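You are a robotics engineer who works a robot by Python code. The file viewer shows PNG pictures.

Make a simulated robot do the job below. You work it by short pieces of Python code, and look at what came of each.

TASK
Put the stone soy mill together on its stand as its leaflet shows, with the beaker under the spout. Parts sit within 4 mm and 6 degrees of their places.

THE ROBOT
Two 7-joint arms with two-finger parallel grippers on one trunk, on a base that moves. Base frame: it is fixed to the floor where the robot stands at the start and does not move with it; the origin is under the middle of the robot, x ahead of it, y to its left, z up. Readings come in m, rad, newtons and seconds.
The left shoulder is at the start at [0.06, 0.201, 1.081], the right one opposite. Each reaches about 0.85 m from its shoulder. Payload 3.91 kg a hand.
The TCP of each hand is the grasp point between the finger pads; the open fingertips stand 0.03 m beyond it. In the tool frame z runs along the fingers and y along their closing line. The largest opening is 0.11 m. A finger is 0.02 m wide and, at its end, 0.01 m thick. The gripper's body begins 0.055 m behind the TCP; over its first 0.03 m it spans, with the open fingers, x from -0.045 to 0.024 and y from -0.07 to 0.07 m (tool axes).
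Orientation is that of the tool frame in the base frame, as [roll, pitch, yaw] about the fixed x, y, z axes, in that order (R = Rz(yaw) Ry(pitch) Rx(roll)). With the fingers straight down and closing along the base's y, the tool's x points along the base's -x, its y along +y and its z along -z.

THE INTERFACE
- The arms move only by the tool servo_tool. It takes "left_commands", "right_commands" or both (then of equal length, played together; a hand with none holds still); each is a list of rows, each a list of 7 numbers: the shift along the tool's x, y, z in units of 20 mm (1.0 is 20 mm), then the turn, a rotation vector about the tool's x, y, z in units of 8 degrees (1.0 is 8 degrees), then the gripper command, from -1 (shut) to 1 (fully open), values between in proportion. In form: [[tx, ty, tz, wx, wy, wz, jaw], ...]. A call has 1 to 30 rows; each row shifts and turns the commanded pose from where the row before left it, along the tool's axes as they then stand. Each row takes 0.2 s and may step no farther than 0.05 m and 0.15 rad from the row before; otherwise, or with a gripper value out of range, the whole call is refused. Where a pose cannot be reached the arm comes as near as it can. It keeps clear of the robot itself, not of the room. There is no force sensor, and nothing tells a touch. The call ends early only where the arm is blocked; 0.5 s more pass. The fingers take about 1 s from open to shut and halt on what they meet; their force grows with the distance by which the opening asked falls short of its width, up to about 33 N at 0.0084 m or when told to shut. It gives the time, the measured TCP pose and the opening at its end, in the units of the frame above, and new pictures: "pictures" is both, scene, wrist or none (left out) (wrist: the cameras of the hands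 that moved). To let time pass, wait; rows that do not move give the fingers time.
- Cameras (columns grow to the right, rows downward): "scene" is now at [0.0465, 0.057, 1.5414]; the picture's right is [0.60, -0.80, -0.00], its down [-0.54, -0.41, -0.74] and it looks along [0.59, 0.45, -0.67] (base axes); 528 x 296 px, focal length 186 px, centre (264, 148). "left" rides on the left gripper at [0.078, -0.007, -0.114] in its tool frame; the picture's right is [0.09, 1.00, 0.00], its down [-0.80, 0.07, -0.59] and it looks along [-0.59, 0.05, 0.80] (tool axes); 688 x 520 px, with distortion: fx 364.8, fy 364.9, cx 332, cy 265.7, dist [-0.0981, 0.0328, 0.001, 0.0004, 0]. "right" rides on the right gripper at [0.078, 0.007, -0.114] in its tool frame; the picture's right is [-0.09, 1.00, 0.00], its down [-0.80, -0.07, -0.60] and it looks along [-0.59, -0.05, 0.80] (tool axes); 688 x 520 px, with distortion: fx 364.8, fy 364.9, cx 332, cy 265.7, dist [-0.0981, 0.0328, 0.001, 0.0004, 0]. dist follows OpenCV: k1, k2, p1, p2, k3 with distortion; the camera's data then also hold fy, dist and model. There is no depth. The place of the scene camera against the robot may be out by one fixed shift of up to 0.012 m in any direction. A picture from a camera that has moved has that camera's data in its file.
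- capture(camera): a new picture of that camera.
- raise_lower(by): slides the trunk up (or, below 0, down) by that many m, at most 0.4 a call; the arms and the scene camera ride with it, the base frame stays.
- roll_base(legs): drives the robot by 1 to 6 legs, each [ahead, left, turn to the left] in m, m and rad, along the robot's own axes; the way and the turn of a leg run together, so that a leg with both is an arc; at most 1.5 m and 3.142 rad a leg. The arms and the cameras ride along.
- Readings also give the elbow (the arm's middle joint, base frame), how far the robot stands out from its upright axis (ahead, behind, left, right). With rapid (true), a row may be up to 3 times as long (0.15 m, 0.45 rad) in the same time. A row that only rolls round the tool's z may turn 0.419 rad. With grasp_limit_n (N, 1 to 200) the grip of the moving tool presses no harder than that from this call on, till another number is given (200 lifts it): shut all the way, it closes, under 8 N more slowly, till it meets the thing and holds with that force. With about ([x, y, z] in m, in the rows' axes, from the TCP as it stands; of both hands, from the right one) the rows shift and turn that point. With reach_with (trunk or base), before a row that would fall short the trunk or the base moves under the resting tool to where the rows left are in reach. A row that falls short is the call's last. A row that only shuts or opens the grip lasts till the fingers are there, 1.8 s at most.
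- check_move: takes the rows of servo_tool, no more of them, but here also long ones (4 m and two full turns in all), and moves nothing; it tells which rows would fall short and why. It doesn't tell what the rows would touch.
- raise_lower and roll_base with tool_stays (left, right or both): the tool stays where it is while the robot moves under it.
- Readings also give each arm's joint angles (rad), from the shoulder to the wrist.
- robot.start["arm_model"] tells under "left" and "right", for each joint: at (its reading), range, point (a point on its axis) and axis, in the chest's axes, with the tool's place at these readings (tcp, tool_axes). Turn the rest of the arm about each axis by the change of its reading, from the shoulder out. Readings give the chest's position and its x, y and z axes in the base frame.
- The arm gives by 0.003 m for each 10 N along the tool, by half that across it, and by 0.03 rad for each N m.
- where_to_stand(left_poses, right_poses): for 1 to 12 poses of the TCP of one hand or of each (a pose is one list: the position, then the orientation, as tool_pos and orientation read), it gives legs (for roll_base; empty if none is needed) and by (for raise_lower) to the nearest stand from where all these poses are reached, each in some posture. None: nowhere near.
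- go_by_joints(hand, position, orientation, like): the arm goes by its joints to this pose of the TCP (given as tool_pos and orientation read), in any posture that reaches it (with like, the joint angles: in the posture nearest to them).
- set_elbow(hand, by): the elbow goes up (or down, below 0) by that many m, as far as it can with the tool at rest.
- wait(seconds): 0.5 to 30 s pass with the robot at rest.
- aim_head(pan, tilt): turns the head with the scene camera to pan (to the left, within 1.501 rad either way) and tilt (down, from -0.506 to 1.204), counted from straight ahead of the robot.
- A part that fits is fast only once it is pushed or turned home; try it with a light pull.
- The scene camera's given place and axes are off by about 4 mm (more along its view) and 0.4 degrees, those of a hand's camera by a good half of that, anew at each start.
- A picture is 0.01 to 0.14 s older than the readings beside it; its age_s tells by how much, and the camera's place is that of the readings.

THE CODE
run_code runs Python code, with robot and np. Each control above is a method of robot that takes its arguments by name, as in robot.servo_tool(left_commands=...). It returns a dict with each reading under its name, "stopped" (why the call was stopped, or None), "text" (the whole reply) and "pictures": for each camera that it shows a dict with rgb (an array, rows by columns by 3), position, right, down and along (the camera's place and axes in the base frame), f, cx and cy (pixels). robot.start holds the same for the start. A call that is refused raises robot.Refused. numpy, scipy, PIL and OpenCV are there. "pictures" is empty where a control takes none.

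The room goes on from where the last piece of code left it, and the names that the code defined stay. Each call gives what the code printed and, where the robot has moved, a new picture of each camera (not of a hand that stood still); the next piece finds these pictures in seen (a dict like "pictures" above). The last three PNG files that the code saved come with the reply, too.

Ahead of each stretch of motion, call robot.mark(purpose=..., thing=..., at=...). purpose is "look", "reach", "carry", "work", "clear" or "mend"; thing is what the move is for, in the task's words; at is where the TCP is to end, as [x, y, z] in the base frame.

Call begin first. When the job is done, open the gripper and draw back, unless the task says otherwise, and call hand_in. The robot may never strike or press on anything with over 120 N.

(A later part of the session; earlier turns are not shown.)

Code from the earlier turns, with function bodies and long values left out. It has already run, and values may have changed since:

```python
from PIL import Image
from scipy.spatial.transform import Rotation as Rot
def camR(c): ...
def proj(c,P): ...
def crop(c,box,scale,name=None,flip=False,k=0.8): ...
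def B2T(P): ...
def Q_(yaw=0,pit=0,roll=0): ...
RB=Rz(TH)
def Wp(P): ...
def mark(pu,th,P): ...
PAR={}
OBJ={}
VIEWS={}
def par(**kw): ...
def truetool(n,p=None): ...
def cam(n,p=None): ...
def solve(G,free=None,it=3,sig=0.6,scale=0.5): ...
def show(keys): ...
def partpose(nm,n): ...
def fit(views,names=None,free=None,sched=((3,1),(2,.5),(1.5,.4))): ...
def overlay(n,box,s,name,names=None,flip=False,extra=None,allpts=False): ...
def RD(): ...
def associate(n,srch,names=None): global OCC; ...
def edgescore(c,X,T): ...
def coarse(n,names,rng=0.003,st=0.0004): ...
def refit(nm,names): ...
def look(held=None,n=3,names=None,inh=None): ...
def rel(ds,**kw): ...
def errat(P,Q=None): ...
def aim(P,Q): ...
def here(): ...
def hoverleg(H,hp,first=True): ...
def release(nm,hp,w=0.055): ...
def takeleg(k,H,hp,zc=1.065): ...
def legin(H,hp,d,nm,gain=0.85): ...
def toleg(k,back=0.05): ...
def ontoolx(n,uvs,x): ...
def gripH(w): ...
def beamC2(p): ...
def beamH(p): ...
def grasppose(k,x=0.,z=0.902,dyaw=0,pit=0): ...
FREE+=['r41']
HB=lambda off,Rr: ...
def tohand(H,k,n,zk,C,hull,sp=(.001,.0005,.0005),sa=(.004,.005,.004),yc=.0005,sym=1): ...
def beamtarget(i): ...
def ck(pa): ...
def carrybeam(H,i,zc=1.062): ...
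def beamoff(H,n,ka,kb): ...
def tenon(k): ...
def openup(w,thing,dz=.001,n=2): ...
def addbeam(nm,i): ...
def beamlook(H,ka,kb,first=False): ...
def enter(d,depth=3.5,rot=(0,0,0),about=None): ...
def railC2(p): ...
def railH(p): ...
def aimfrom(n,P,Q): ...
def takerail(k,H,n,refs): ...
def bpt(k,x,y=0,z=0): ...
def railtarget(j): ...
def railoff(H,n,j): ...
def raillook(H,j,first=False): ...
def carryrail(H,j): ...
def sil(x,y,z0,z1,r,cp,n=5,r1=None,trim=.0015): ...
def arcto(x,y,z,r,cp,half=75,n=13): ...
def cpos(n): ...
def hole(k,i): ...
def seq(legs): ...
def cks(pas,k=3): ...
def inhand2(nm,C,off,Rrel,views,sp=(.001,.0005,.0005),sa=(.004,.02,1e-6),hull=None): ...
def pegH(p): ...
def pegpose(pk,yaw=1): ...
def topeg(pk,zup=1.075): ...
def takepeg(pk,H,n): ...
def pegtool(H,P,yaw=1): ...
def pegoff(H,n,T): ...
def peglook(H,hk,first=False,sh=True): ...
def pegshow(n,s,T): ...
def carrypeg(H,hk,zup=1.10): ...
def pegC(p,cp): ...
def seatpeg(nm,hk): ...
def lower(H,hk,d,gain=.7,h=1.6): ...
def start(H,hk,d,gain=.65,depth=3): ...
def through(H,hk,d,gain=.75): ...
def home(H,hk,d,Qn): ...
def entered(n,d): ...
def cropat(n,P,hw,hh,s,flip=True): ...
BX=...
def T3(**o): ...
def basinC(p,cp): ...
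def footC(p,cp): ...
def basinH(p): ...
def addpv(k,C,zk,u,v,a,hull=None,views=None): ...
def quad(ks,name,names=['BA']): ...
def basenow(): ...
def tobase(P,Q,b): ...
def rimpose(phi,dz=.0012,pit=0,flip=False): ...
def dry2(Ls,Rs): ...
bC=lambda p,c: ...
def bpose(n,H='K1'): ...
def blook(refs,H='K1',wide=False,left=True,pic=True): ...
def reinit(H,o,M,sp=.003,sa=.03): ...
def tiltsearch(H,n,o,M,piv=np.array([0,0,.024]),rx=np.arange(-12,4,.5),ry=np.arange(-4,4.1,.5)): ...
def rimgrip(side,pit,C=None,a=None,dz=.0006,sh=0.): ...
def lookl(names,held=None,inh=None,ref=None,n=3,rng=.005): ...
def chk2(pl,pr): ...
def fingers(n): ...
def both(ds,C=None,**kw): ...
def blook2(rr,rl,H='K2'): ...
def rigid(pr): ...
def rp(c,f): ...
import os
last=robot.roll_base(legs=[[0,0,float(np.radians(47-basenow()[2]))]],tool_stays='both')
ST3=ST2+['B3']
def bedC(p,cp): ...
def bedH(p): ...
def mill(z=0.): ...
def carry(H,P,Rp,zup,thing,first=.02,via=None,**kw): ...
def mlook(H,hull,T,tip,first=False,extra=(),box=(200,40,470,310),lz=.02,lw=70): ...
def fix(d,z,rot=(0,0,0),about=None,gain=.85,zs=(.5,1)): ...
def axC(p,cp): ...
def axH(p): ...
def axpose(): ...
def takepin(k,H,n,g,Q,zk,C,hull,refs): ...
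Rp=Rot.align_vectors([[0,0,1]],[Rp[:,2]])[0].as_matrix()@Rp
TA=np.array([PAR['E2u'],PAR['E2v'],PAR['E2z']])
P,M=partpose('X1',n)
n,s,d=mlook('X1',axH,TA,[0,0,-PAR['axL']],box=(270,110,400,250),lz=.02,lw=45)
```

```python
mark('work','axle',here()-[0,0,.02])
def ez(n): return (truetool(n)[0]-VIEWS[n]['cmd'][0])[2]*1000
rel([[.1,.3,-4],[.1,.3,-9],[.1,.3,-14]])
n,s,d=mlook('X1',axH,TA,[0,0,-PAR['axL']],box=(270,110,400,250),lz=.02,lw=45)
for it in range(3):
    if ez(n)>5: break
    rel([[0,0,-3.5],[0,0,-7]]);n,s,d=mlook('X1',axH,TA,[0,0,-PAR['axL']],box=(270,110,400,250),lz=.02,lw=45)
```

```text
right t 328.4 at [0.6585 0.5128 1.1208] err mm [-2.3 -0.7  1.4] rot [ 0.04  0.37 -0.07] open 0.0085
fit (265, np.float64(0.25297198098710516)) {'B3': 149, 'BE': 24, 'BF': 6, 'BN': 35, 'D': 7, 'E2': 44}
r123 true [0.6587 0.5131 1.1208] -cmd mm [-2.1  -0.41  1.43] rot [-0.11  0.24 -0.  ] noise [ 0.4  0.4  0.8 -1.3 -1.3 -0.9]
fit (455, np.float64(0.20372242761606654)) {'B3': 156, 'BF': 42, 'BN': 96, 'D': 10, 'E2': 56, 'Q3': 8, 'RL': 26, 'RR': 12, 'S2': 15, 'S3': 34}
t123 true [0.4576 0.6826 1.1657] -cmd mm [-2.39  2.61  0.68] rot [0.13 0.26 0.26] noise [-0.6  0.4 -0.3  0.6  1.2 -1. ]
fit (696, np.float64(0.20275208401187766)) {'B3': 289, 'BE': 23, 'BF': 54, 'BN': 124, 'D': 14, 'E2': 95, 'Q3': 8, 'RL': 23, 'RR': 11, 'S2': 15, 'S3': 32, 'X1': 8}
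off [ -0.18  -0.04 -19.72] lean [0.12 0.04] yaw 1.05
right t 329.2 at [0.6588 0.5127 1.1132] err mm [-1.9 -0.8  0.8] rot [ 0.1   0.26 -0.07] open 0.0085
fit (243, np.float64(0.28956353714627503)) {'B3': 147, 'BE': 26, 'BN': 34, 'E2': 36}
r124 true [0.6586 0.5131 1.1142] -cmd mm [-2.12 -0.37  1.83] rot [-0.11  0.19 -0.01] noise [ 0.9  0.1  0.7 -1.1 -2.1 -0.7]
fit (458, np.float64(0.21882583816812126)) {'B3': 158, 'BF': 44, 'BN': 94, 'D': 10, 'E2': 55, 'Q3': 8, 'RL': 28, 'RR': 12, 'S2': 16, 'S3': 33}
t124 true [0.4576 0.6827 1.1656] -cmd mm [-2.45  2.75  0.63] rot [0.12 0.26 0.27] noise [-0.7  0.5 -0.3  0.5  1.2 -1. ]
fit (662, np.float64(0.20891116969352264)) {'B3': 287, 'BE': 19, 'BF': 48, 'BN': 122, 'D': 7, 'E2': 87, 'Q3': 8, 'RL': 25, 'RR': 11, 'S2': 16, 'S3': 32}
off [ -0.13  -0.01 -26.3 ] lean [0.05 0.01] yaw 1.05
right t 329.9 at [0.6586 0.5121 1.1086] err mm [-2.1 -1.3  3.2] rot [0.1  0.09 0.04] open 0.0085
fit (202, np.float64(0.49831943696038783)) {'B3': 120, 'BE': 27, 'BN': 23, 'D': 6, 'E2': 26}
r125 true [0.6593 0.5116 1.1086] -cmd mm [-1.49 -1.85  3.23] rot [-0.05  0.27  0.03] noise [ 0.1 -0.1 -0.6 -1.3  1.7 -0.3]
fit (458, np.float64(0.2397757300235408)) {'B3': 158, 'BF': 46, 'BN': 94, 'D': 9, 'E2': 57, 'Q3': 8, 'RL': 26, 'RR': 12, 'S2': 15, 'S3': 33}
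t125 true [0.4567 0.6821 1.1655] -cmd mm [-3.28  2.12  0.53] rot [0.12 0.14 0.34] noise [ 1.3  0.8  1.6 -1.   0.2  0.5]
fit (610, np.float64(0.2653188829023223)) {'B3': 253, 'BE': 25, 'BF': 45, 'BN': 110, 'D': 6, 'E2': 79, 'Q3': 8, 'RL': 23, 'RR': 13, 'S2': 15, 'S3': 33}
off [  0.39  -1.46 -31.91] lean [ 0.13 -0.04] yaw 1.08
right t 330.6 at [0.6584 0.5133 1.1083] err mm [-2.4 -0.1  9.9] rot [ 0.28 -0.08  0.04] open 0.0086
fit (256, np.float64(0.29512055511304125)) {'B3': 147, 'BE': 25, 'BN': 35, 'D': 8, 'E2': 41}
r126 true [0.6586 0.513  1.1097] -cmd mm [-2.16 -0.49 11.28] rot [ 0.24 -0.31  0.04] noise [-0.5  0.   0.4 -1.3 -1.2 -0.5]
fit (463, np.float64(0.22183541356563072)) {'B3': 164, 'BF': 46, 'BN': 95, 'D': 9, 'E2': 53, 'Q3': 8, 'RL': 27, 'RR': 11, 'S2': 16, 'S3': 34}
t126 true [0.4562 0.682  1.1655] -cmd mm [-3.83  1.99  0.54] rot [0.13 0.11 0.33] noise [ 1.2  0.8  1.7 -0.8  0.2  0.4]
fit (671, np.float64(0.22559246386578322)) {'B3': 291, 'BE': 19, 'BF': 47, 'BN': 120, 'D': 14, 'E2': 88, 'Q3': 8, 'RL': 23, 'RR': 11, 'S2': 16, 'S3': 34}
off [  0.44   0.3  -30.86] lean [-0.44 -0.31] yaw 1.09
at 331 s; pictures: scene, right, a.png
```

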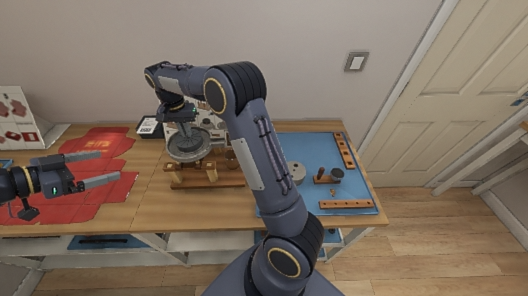

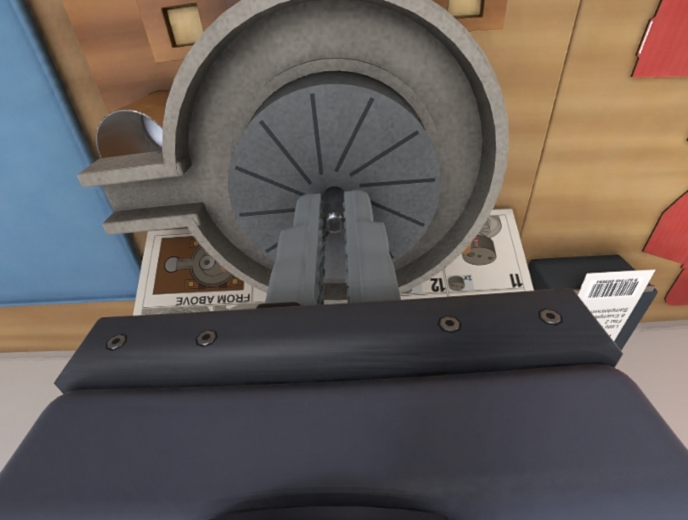

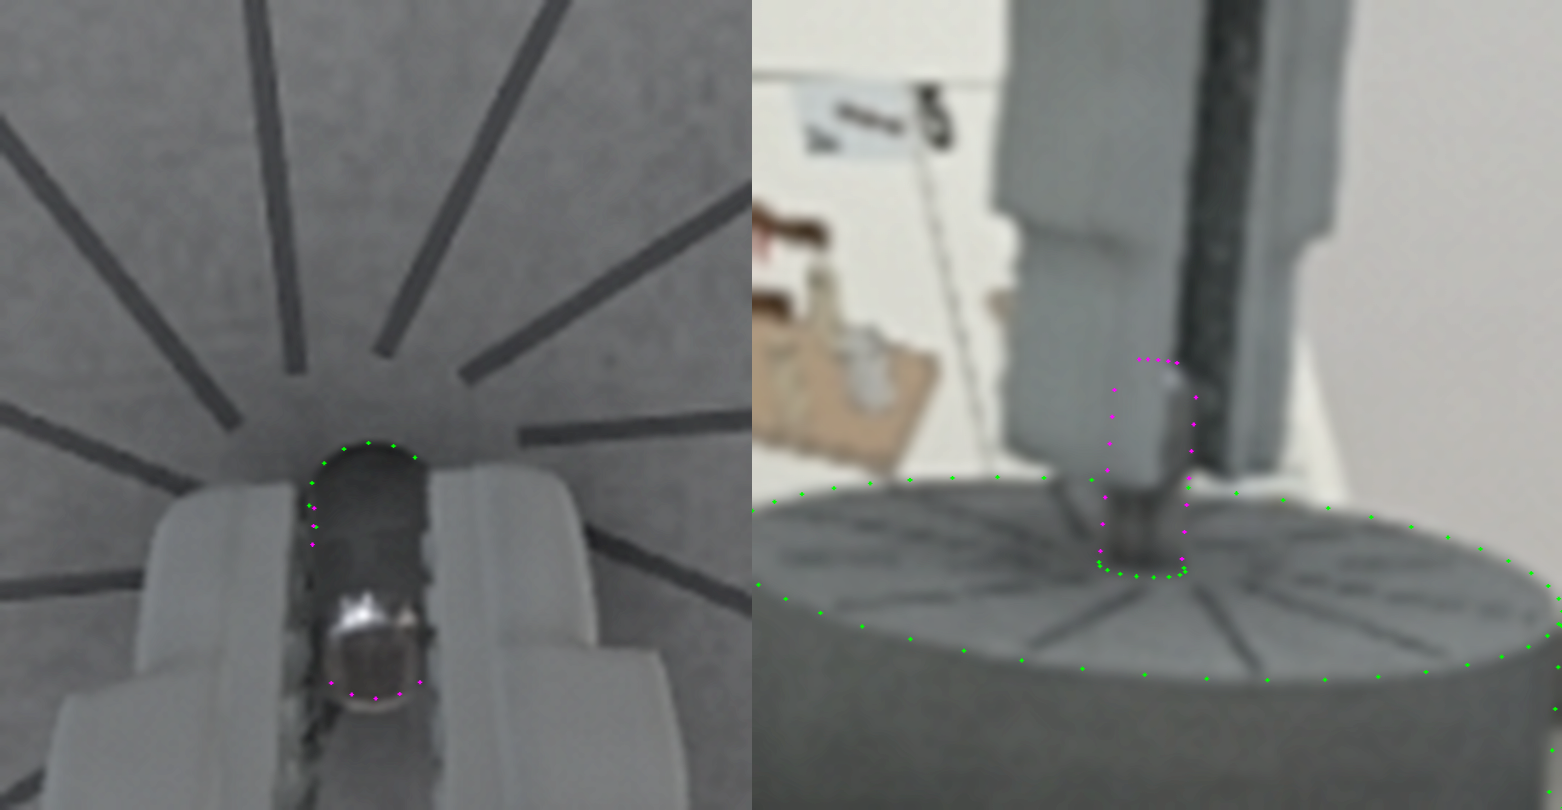

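```python
rel([[0,0,6],[0,0,11.5]])
n,s,d=mlook('X1',axH,TA,[0,0,-PAR['axL']],box=(270,110,400,250),lz=.02,lw=45)
```

```text
right t 332.1 at [0.6599 0.5127 1.1113] err mm [-0.9 -0.8  1.4] rot [0.22 0.09 0.04] open 0.0085
fit (247, np.float64(0.35105303497152823)) {'B3': 147, 'BE': 23, 'BN': 34, 'D': 6, 'E2': 37}
r127 true [0.659  0.513  1.1118] -cmd mm [-1.73 -0.43  1.95] rot [-0.   -0.09  0.02] noise [-0.3 -0.   0.2 -1.2 -2.4 -0.3]
fit (453, np.float64(0.20730931167168157)) {'B3': 154, 'BF': 44, 'BN': 96, 'D': 10, 'E2': 55, 'Q3': 8, 'RL': 26, 'RR': 11, 'S2': 15, 'S3': 34}
t127 true [0.4578 0.6826 1.1655] -cmd mm [-2.24  2.59  0.45] rot [0.12 0.19 0.26] noise [-0.2 -0.4  1.  -1.2  1.6 -0.9]
fit (653, np.float64(0.22115976196055342)) {'B3': 288, 'BE': 19, 'BF': 48, 'BN': 118, 'D': 6, 'E2': 86, 'Q3': 8, 'RL': 22, 'RR': 11, 'S2': 15, 'S3': 32}
off [  0.63   0.08 -28.67] lean [-0.2  -0.08] yaw 1.06
at 332 s; pictures: scene, a.png
```

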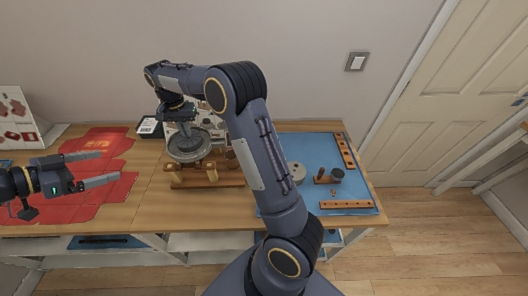

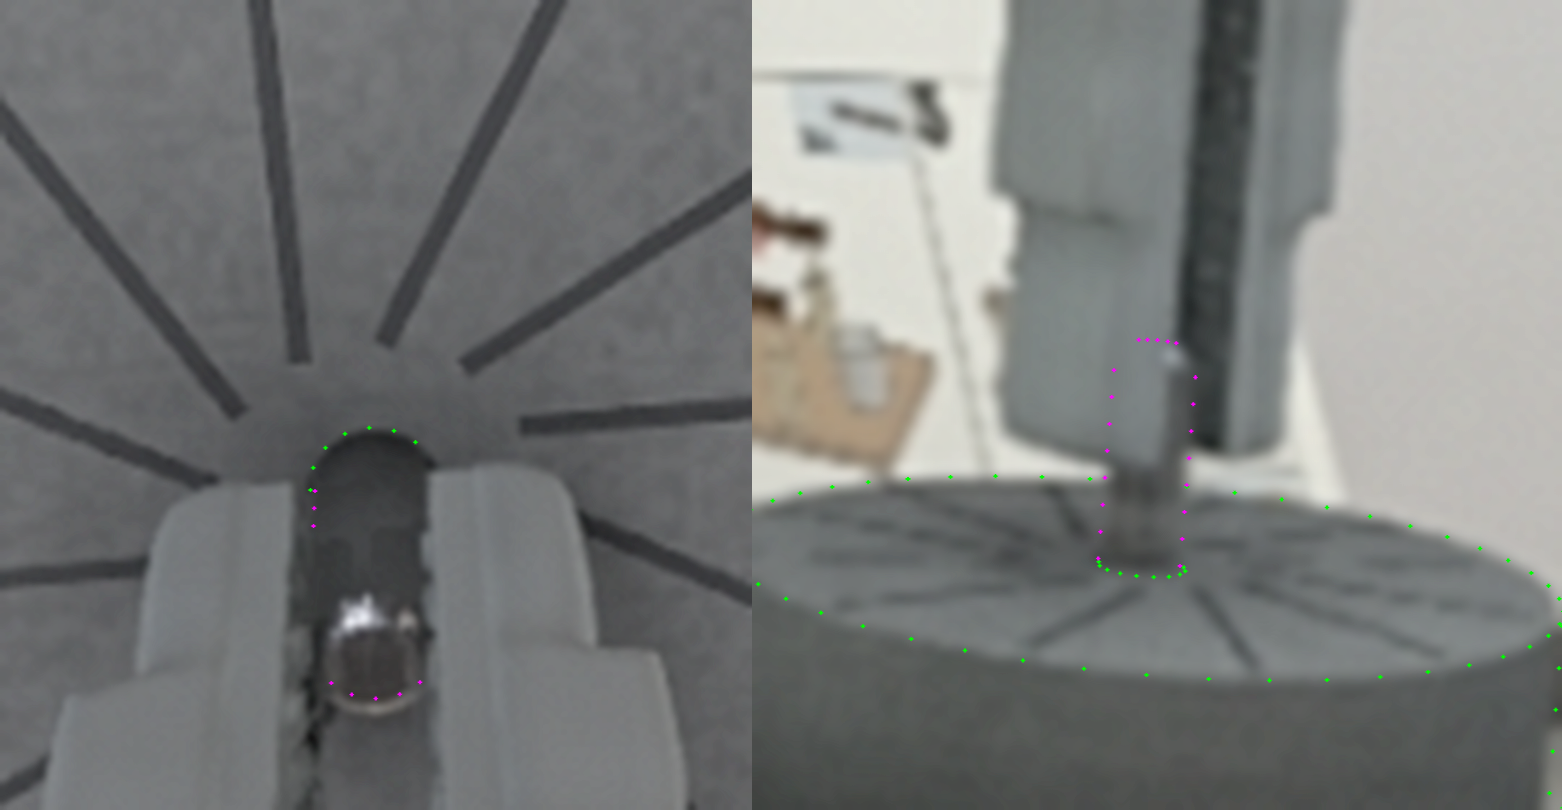

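```python
rel([[0,0,-2],[0,0,-3.6]])
openup(.03,'axle',dz=.0015)
par(A2z=(float(PAR['E2z']+.0240),.001));addpv('A2',axC,'A2z',(PAR['E2u'],.0004),(PAR['E2v'],.0004),0,axH,[last['clock']-.3,1e9]);ST3.append('A2')
n=look(names=ST3);s=lookl(ST3,rng=.002);fit([n,s],ST3,lambda k:k.startswith((n+'_',s+'_','A2','E2')),((1.5,.4),(1.2,.3)));show(['A2u','A2v','A2z','E2u','E2v','E2z'])
ims=[]
for v in('r69','r79','r119','t104'):
    c=proj(cam(v),Wp(np.array([[PAR['WAu'],PAR['WAv'],.875]])))[0].round().astype(int);w=30 if v[0]=='r' else 15;ims.append(overlay(v,(c[0]-w,c[1]-w,c[0]+w,c[1]+w),360//w,None,['WA'],flip=True))
Image.fromarray(np.vstack([np.hstack(ims[:2]),np.hstack(ims[2:])])).save('a.png')
```

```text
right t 332.9 at [0.6587 0.513  1.1088] err mm [-2.1 -0.5  2.5] rot [ 0.33 -0.02  0.1 ] open 0.0085
right t 333.4 at [0.6587 0.5126 1.1086] err mm [-2.  -0.8  0.8] rot [0.33 0.09 0.1 ] open 0.0304
fit (197, np.float64(0.49383237331560703)) {'A2': 7, 'B3': 103, 'BE': 23, 'BN': 30, 'D': 7, 'E2': 27}
r128 true [0.6594 0.5117 1.1082] -cmd mm [-1.41 -1.75  0.39] rot [ 0.11 -0.05 -0.03] noise [-1.4 -1.  -0.5 -0.3 -0.3  0.4]
fit (454, np.float64(0.24026151482636227)) {'A2': 7, 'B3': 153, 'BF': 45, 'BN': 93, 'D': 10, 'E2': 49, 'Q3': 8, 'RL': 28, 'RR': 11, 'S2': 16, 'S3': 34}
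t128 true [0.4578 0.6826 1.1653] -cmd mm [-2.15  2.56  0.26] rot [0.1  0.21 0.25] noise [-0.2 -0.3  1.  -1.1  1.6 -0.8]
fit (605, np.float64(0.22946918304021371)) {'A2': 12, 'B3': 235, 'BE': 19, 'BF': 48, 'BN': 120, 'D': 7, 'E2': 74, 'Q3': 8, 'RL': 24, 'RR': 11, 'S2': 15, 'S3': 32}
A2u=657.53±0.30  A2v=513.86±0.19  A2z=1093.41±0.57  E2u=657.97±0.16  E2v=513.93±0.18  E2z=1069.20±0.14
at 333 s; pictures: scene, right, a.png
```

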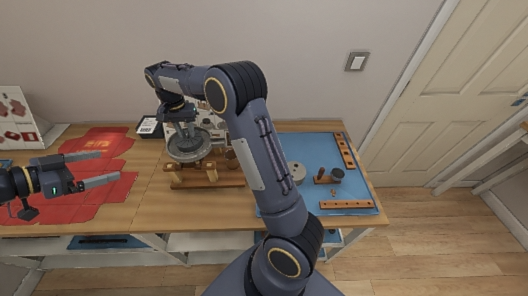

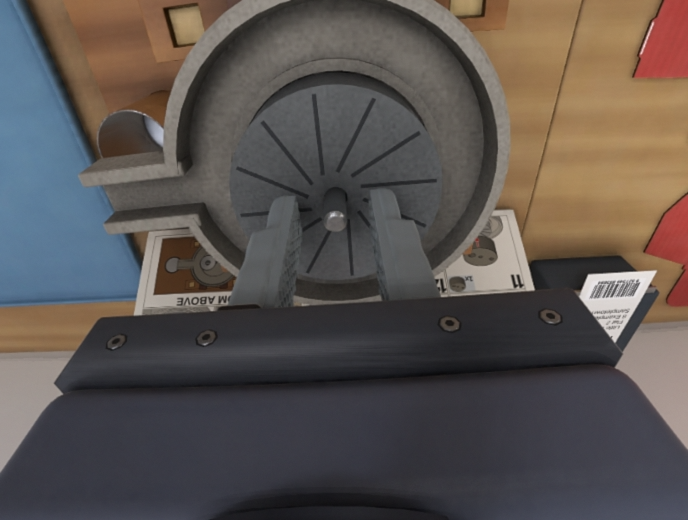

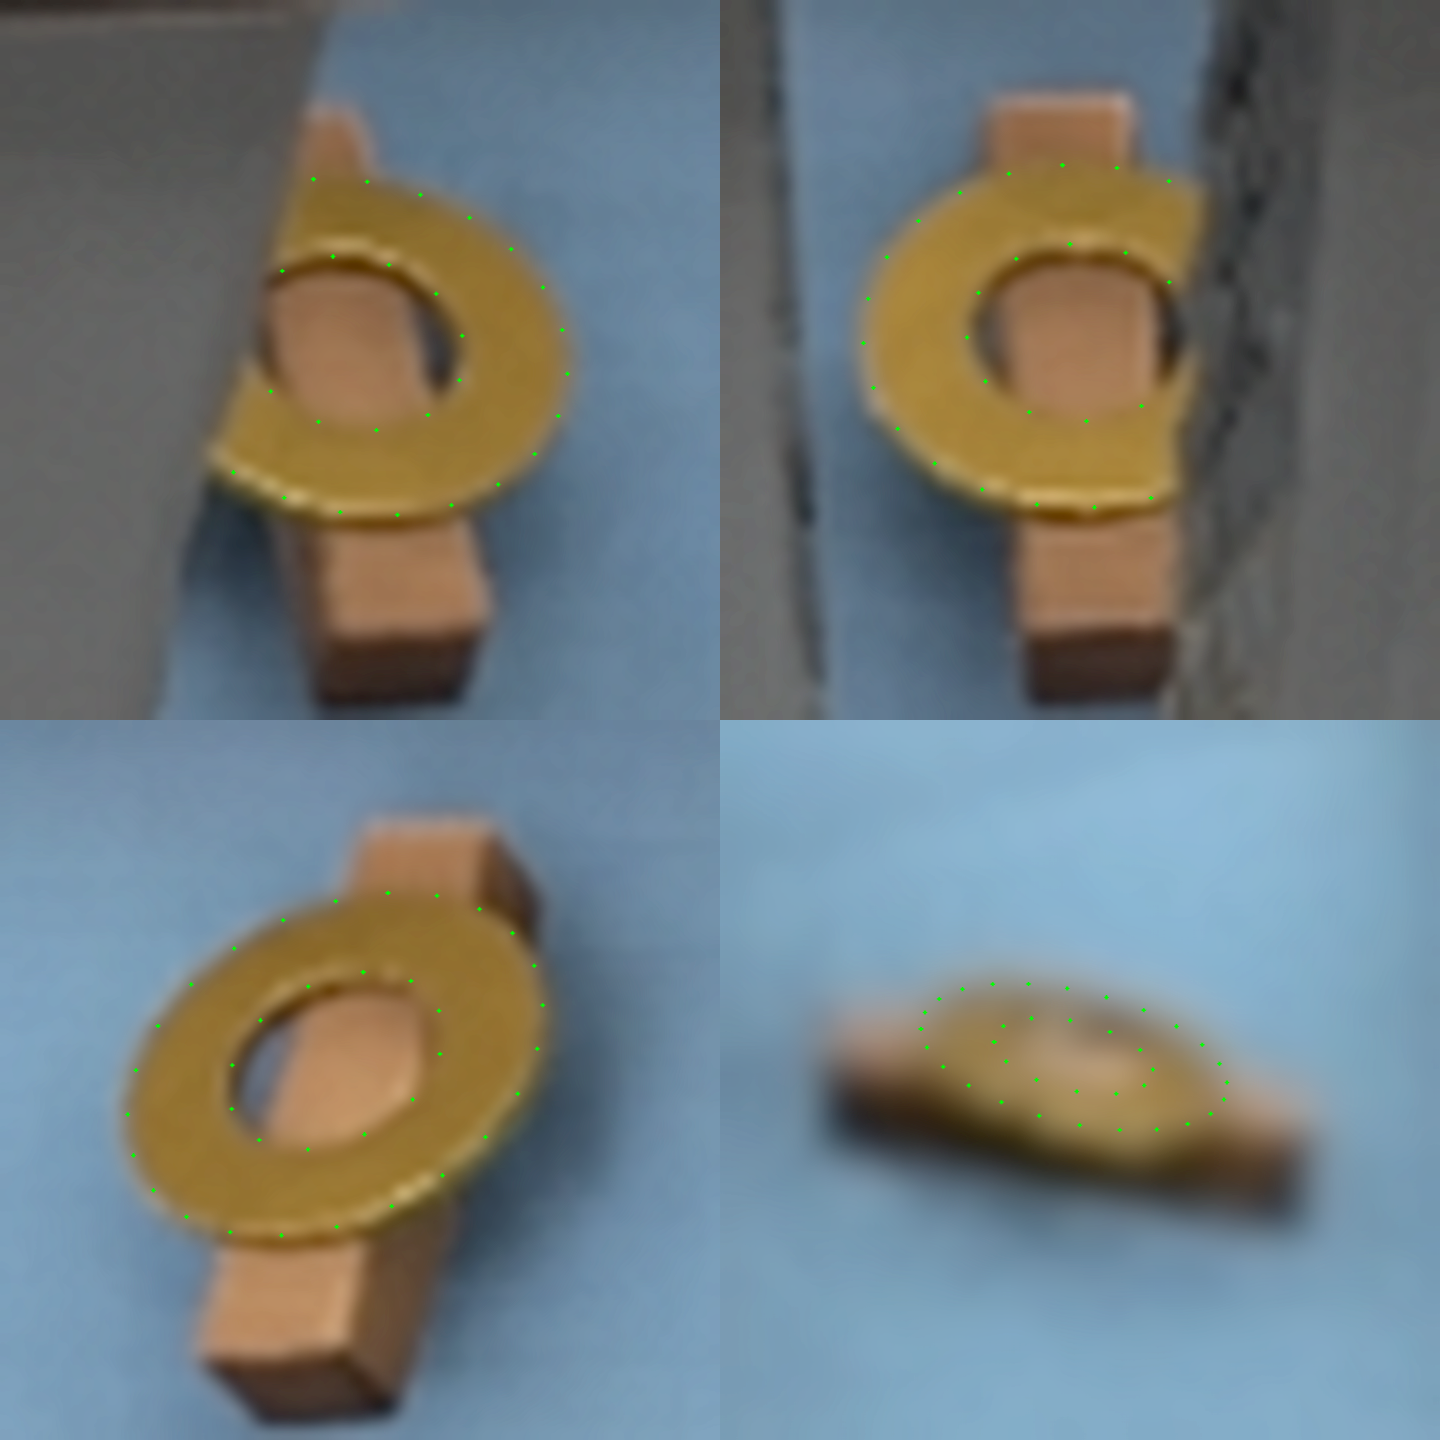

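```python
def refit(nm,names):
    best=None
    for mode in(0,1,2):
        for k in range(6): PAR[nm+'_%d'%k]=0.
        if mode==1: coarse(nm,names)
        if mode==2: coarse(nm,names,.0015,.0003)
        for sr,scl in((2.5,1),(1.5,.4),(1.5,.4)):
            G=associate(nm,sr,names);r=solve(G,lambda k:k.startswith(nm+'_'),it=2,scale=scl)
        sc=r[0]/(r[1]+.25)
        if best is None or sc>best[0]: best=(sc,r,{k:PAR[k] for k in PAR if k.startswith(nm+'_')},{g[1]:len(g[2]) for g in G})
    PAR.update(best[2]);print('fit',best[1],best[3])
PAR.update(E2u=.6575,E2v=.5137)
refit(n,ST3);fit([n,s,'r124','r120','t118'],ST3,lambda k:k.startswith((n+'_',s+'_','A2','E2')),((1.5,.4),(1.2,.3)));show(['A2u','A2v','A2z','E2u','E2v','E2z']);print(B2T(truetool(n)[0]))
pts=np.array([[.579,-.005,.925],[.5786,-.081,.91]])
for n_ in VIEWS:
    if n_[0] in'st' and n_ not in('t104','t113','s60'): continue
    c=cam(n_);q=(Wp(pts)-c['position'])@camR(c);uv=proj(c,Wp(pts))
    ok=(q[:,2]>0.03)&(np.hypot(q[:,0],q[:,1])<1.3*q[:,2])&(uv[:,0]>0)&(uv[:,0]<688)&(uv[:,1]>0)&(uv[:,1]<290)
    if ok.any(): print(n_,ok.astype(int),B2T(c['position']).round(3),uv.round(0).tolist())
```

```text
fit (198, np.float64(0.4851632336136603)) {'D': 7, 'BN': 32, 'BE': 23, 'B3': 101, 'E2': 28, 'A2': 7}
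fit (1582, np.float64(0.23703032050131315)) {'A2': 6, 'B3': 693, 'BE': 62, 'BF': 109, 'BN': 283, 'D': 27, 'E2': 223, 'Q3': 16, 'RL': 46, 'RR': 22, 'S2': 30, 'S3': 65}
A2u=657.50±0.35  A2v=513.73±0.33  A2z=1093.01±0.85  E2u=657.55±0.05  E2v=513.76±0.05  E2z=1069.30±0.08
[0.6591 0.5124 1.109 ]
r0 [1 1] [ 0.27  -0.129  1.325] [[491.0, 242.0], [432.0, 249.0]]
r3 [1 1] [ 0.499 -0.04   1.227] [[385.0, 118.0], [293.0, 121.0]]
l0 [1 1] [0.388 0.261 1.241] [[115.0, 256.0], [64.0, 255.0]]
l1 [1 1] [0.27  0.832 1.132] [[116.0, 138.0], [103.0, 136.0]]
r47 [1 1] [ 0.598 -0.128  1.1  ] [[610.0, 110.0], [438.0, 114.0]]
r48 [0 1] [ 0.586 -0.128  1.038] [[755.0, 123.0], [485.0, 131.0]]
r59 [1 0] [0.499 0.001 1.064] [[94.0, 21.0], [-156.0, -594.0]]
s60 [1 1] [0.269 0.832 1.132] [[116.0, 136.0], [102.0, 135.0]]
t104 [1 1] [0.572 0.609 1.182] [[243.0, 85.0], [242.0, 94.0]]
t113 [1 1] [0.349 0.765 1.159] [[80.0, 76.0], [67.0, 76.0]]
at 333 s; pictures: none, as the robot has not moved
```

```python
BX.update(r47=((368,30,688,230),5),l0=((20,200,170,300),5.33),r3=((240,60,430,180),4.2))
a=crop(cam('r47'),*BX['r47'],None,flip=True);Image.fromarray(np.clip((a/255.)**.8*270,0,255).astype(np.uint8)).save('a.png')
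a=crop(cam('l0'),(20,200,170,300),10,None,flip=True);Image.fromarray(np.clip((a/255.)**.8*270,0,255).astype(np.uint8)).save('b.png')
a=crop(cam('t113'),(45,45,110,105),20,None,flip=True);Image.fromarray(np.clip((a/255.)**.8*270,0,255).astype(np.uint8)).save('c.png')
print([(c[:,2].mean().round(4),np.linalg.norm(c[0,:2]-[PAR['FNu'],PAR['FNv']]).round(4)) for c in OBJ['FN']['f'](PAR)],PAR['FNu'],PAR['FNv'],[(c[:,2].mean().round(4),c[:,:2].mean(0).round(4),np.linalg.norm(c[0,:2]-c[:-1,:2].mean(0)).round(4)) for c in OBJ['UN']['f'](PAR)])
overlay('r128',(0,0,688,330),2.2,'d.png');os.remove('d.png')
```

```text
[(np.float64(0.9271), np.float64(0.0273))] 0.5786689793518367 -0.08107305284192333 [(np.float64(0.9173), array([0.6038, 0.0964]), np.float64(0.05)), (np.float64(0.9173), array([0.6034, 0.0966]), np.float64(0.0054)), (np.float64(0.9173), array([0.6283, 0.0856]), np.float64(0.0104)), (np.float64(0.9173), array([0.5723, 0.1102]), np.float64(0.0063))]
at 333 s; pictures: a.png, b.png, c.png
```

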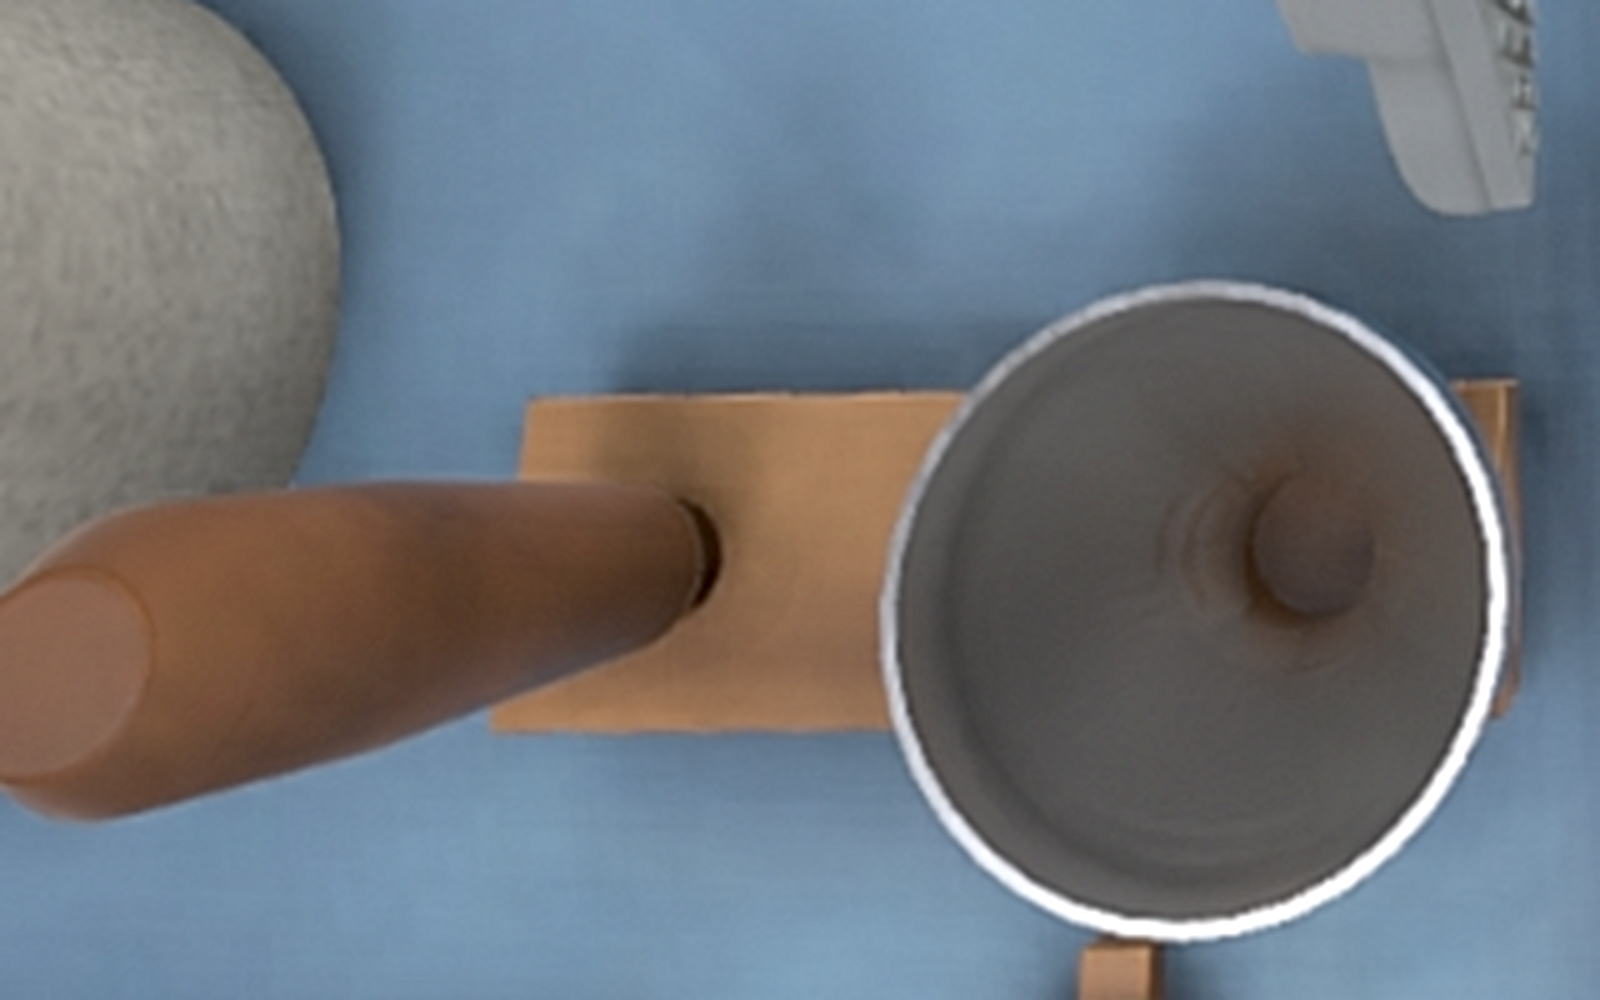

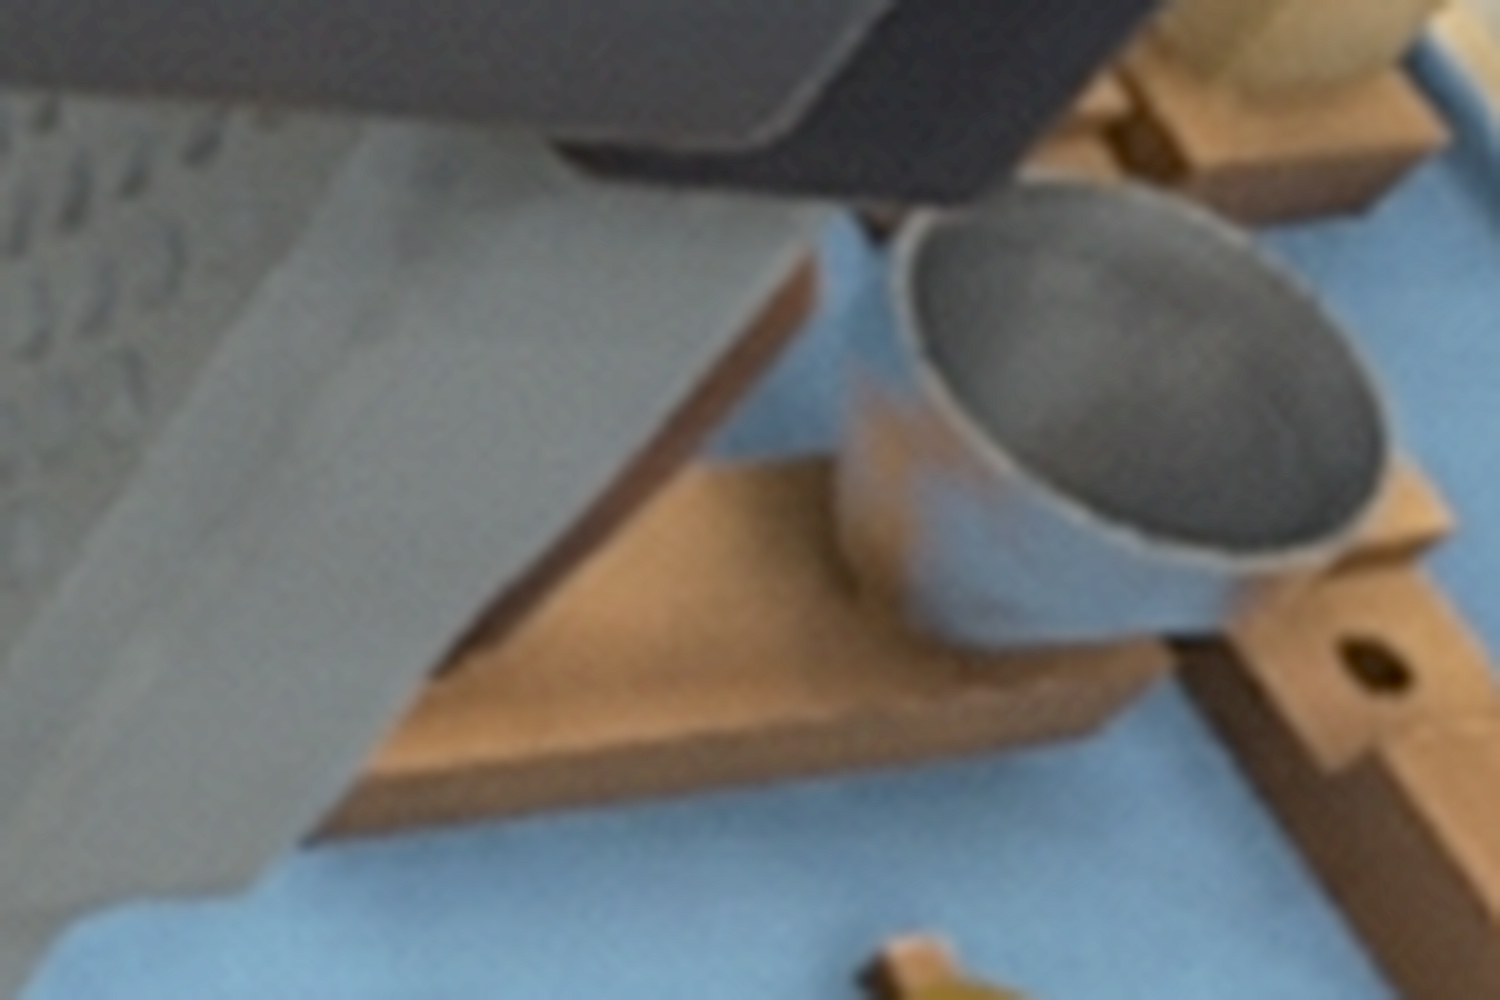

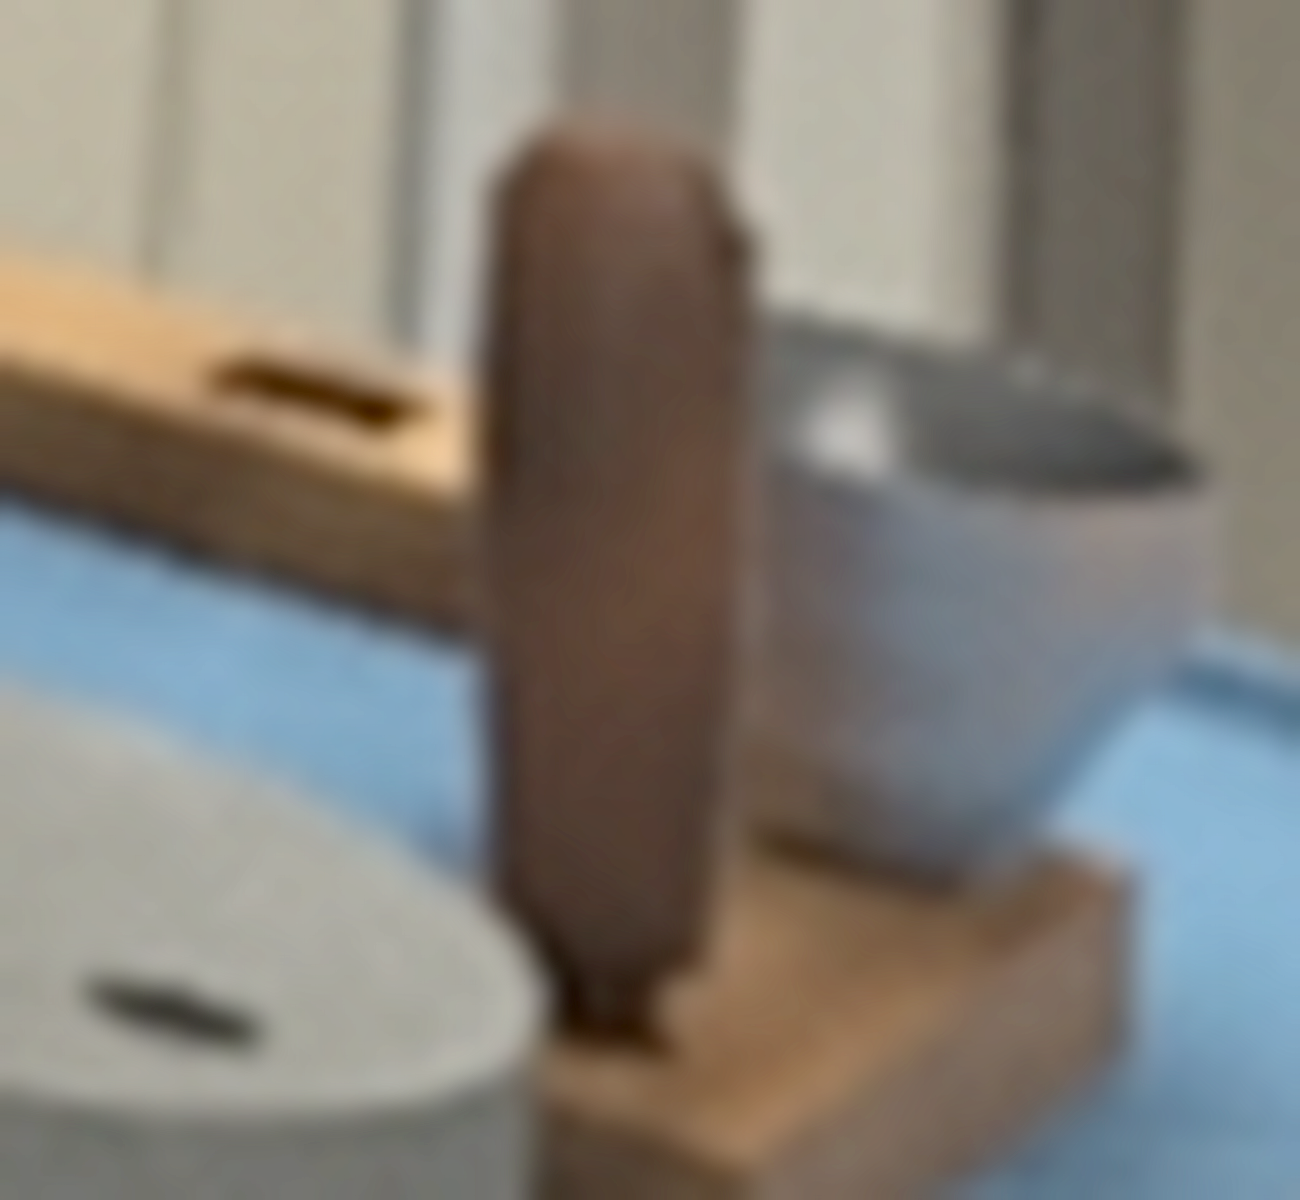

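```python
import inspect
print(here())
```

```text
[0.6608 0.5135 1.1078]
at 333 s; pictures: none, as the robot has not moved
```

```python
def viewsof(P,maxd=.35):
    out=[]
    for n in VIEWS:
        try: c=cam(n)
        except Exception as e: continue
        q=(Wp(np.array(P))-c['position'])@camR(c)
        if q[2]<.05 or np.hypot(q[0],q[1])>1.1*q[2]: continue
        uv=proj(c,Wp(np.array(P))[None])[0]
        if 15<uv[0]<673 and 15<uv[1]<505 and np.linalg.norm(q)<maxd: out.append((round(float(np.linalg.norm(q)),3),n,uv.round().astype(int).tolist(),B2T(c['position']).round(3).tolist()))
    return sorted(out)
for x in viewsof([.5184,-.0581,.876])[:14]: print(x)
print()
for x in viewsof([.579,-.005,.92])[:14]: print(x)
```

```text
(0.22, 'r79', [329, 269], [0.386, -0.047, 1.052])
(0.223, 'r86', [399, 265], [0.386, -0.089, 1.052])
(0.225, 'r69', [256, 275], [0.387, -0.002, 1.05])
(0.232, 'r93', [472, 261], [0.385, -0.133, 1.05])
(0.239, 'r85', [393, 244], [0.387, -0.089, 1.073])
(0.24, 'r78', [329, 245], [0.387, -0.045, 1.076])
(0.246, 'r68', [261, 253], [0.384, -0.002, 1.074])
(0.252, 'r92', [460, 243], [0.384, -0.133, 1.075])
(0.256, 'r119', [537, 248], [0.386, -0.177, 1.06])
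(0.28, 'r118', [519, 223], [0.387, -0.179, 1.092])

(0.165, 'r59', [102, 21], [0.499, 0.001, 1.064])
(0.219, 'r47', [603, 111], [0.598, -0.128, 1.1])
(0.232, 'r69', [351, 393], [0.387, -0.002, 1.05])
(0.237, 'r79', [423, 388], [0.386, -0.047, 1.052])
(0.248, 'r86', [491, 383], [0.386, -0.089, 1.052])
(0.249, 'r68', [347, 362], [0.384, -0.002, 1.074])
(0.251, 'r78', [416, 355], [0.387, -0.045, 1.076])
(0.26, 'r85', [480, 355], [0.387, -0.089, 1.073])
(0.266, 'r93', [562, 378], [0.385, -0.133, 1.05])
(0.28, 'r92', [544, 351], [0.384, -0.133, 1.075])
(0.294, 'r119', [622, 361], [0.386, -0.177, 1.06])
(0.31, 'r118', [598, 326], [0.387, -0.179, 1.092])
(0.32, 'r3', [385, 116], [0.499, -0.04, 1.227])
at 333 s; pictures: none, as the robot has not moved
```

```python
a=crop(cam('r79'),(249,190,489,470),4,None,flip=True);b=crop(cam('r69'),(176,190,416,470),4,None,flip=True)
Image.fromarray(np.hstack([a,b])).save('a.png')
a=crop(cam('r79'),(289,229,369,309),10,None,flip=True);b=crop(cam('r93'),(432,221,512,301),10,None,flip=True)
Image.fromarray(np.hstack([a,b])).save('b.png')
crop(cam('r47'),(400,0,688,260),4,'c.png')
```

```text
at 333 s; pictures: a.png, b.png, c.png
```

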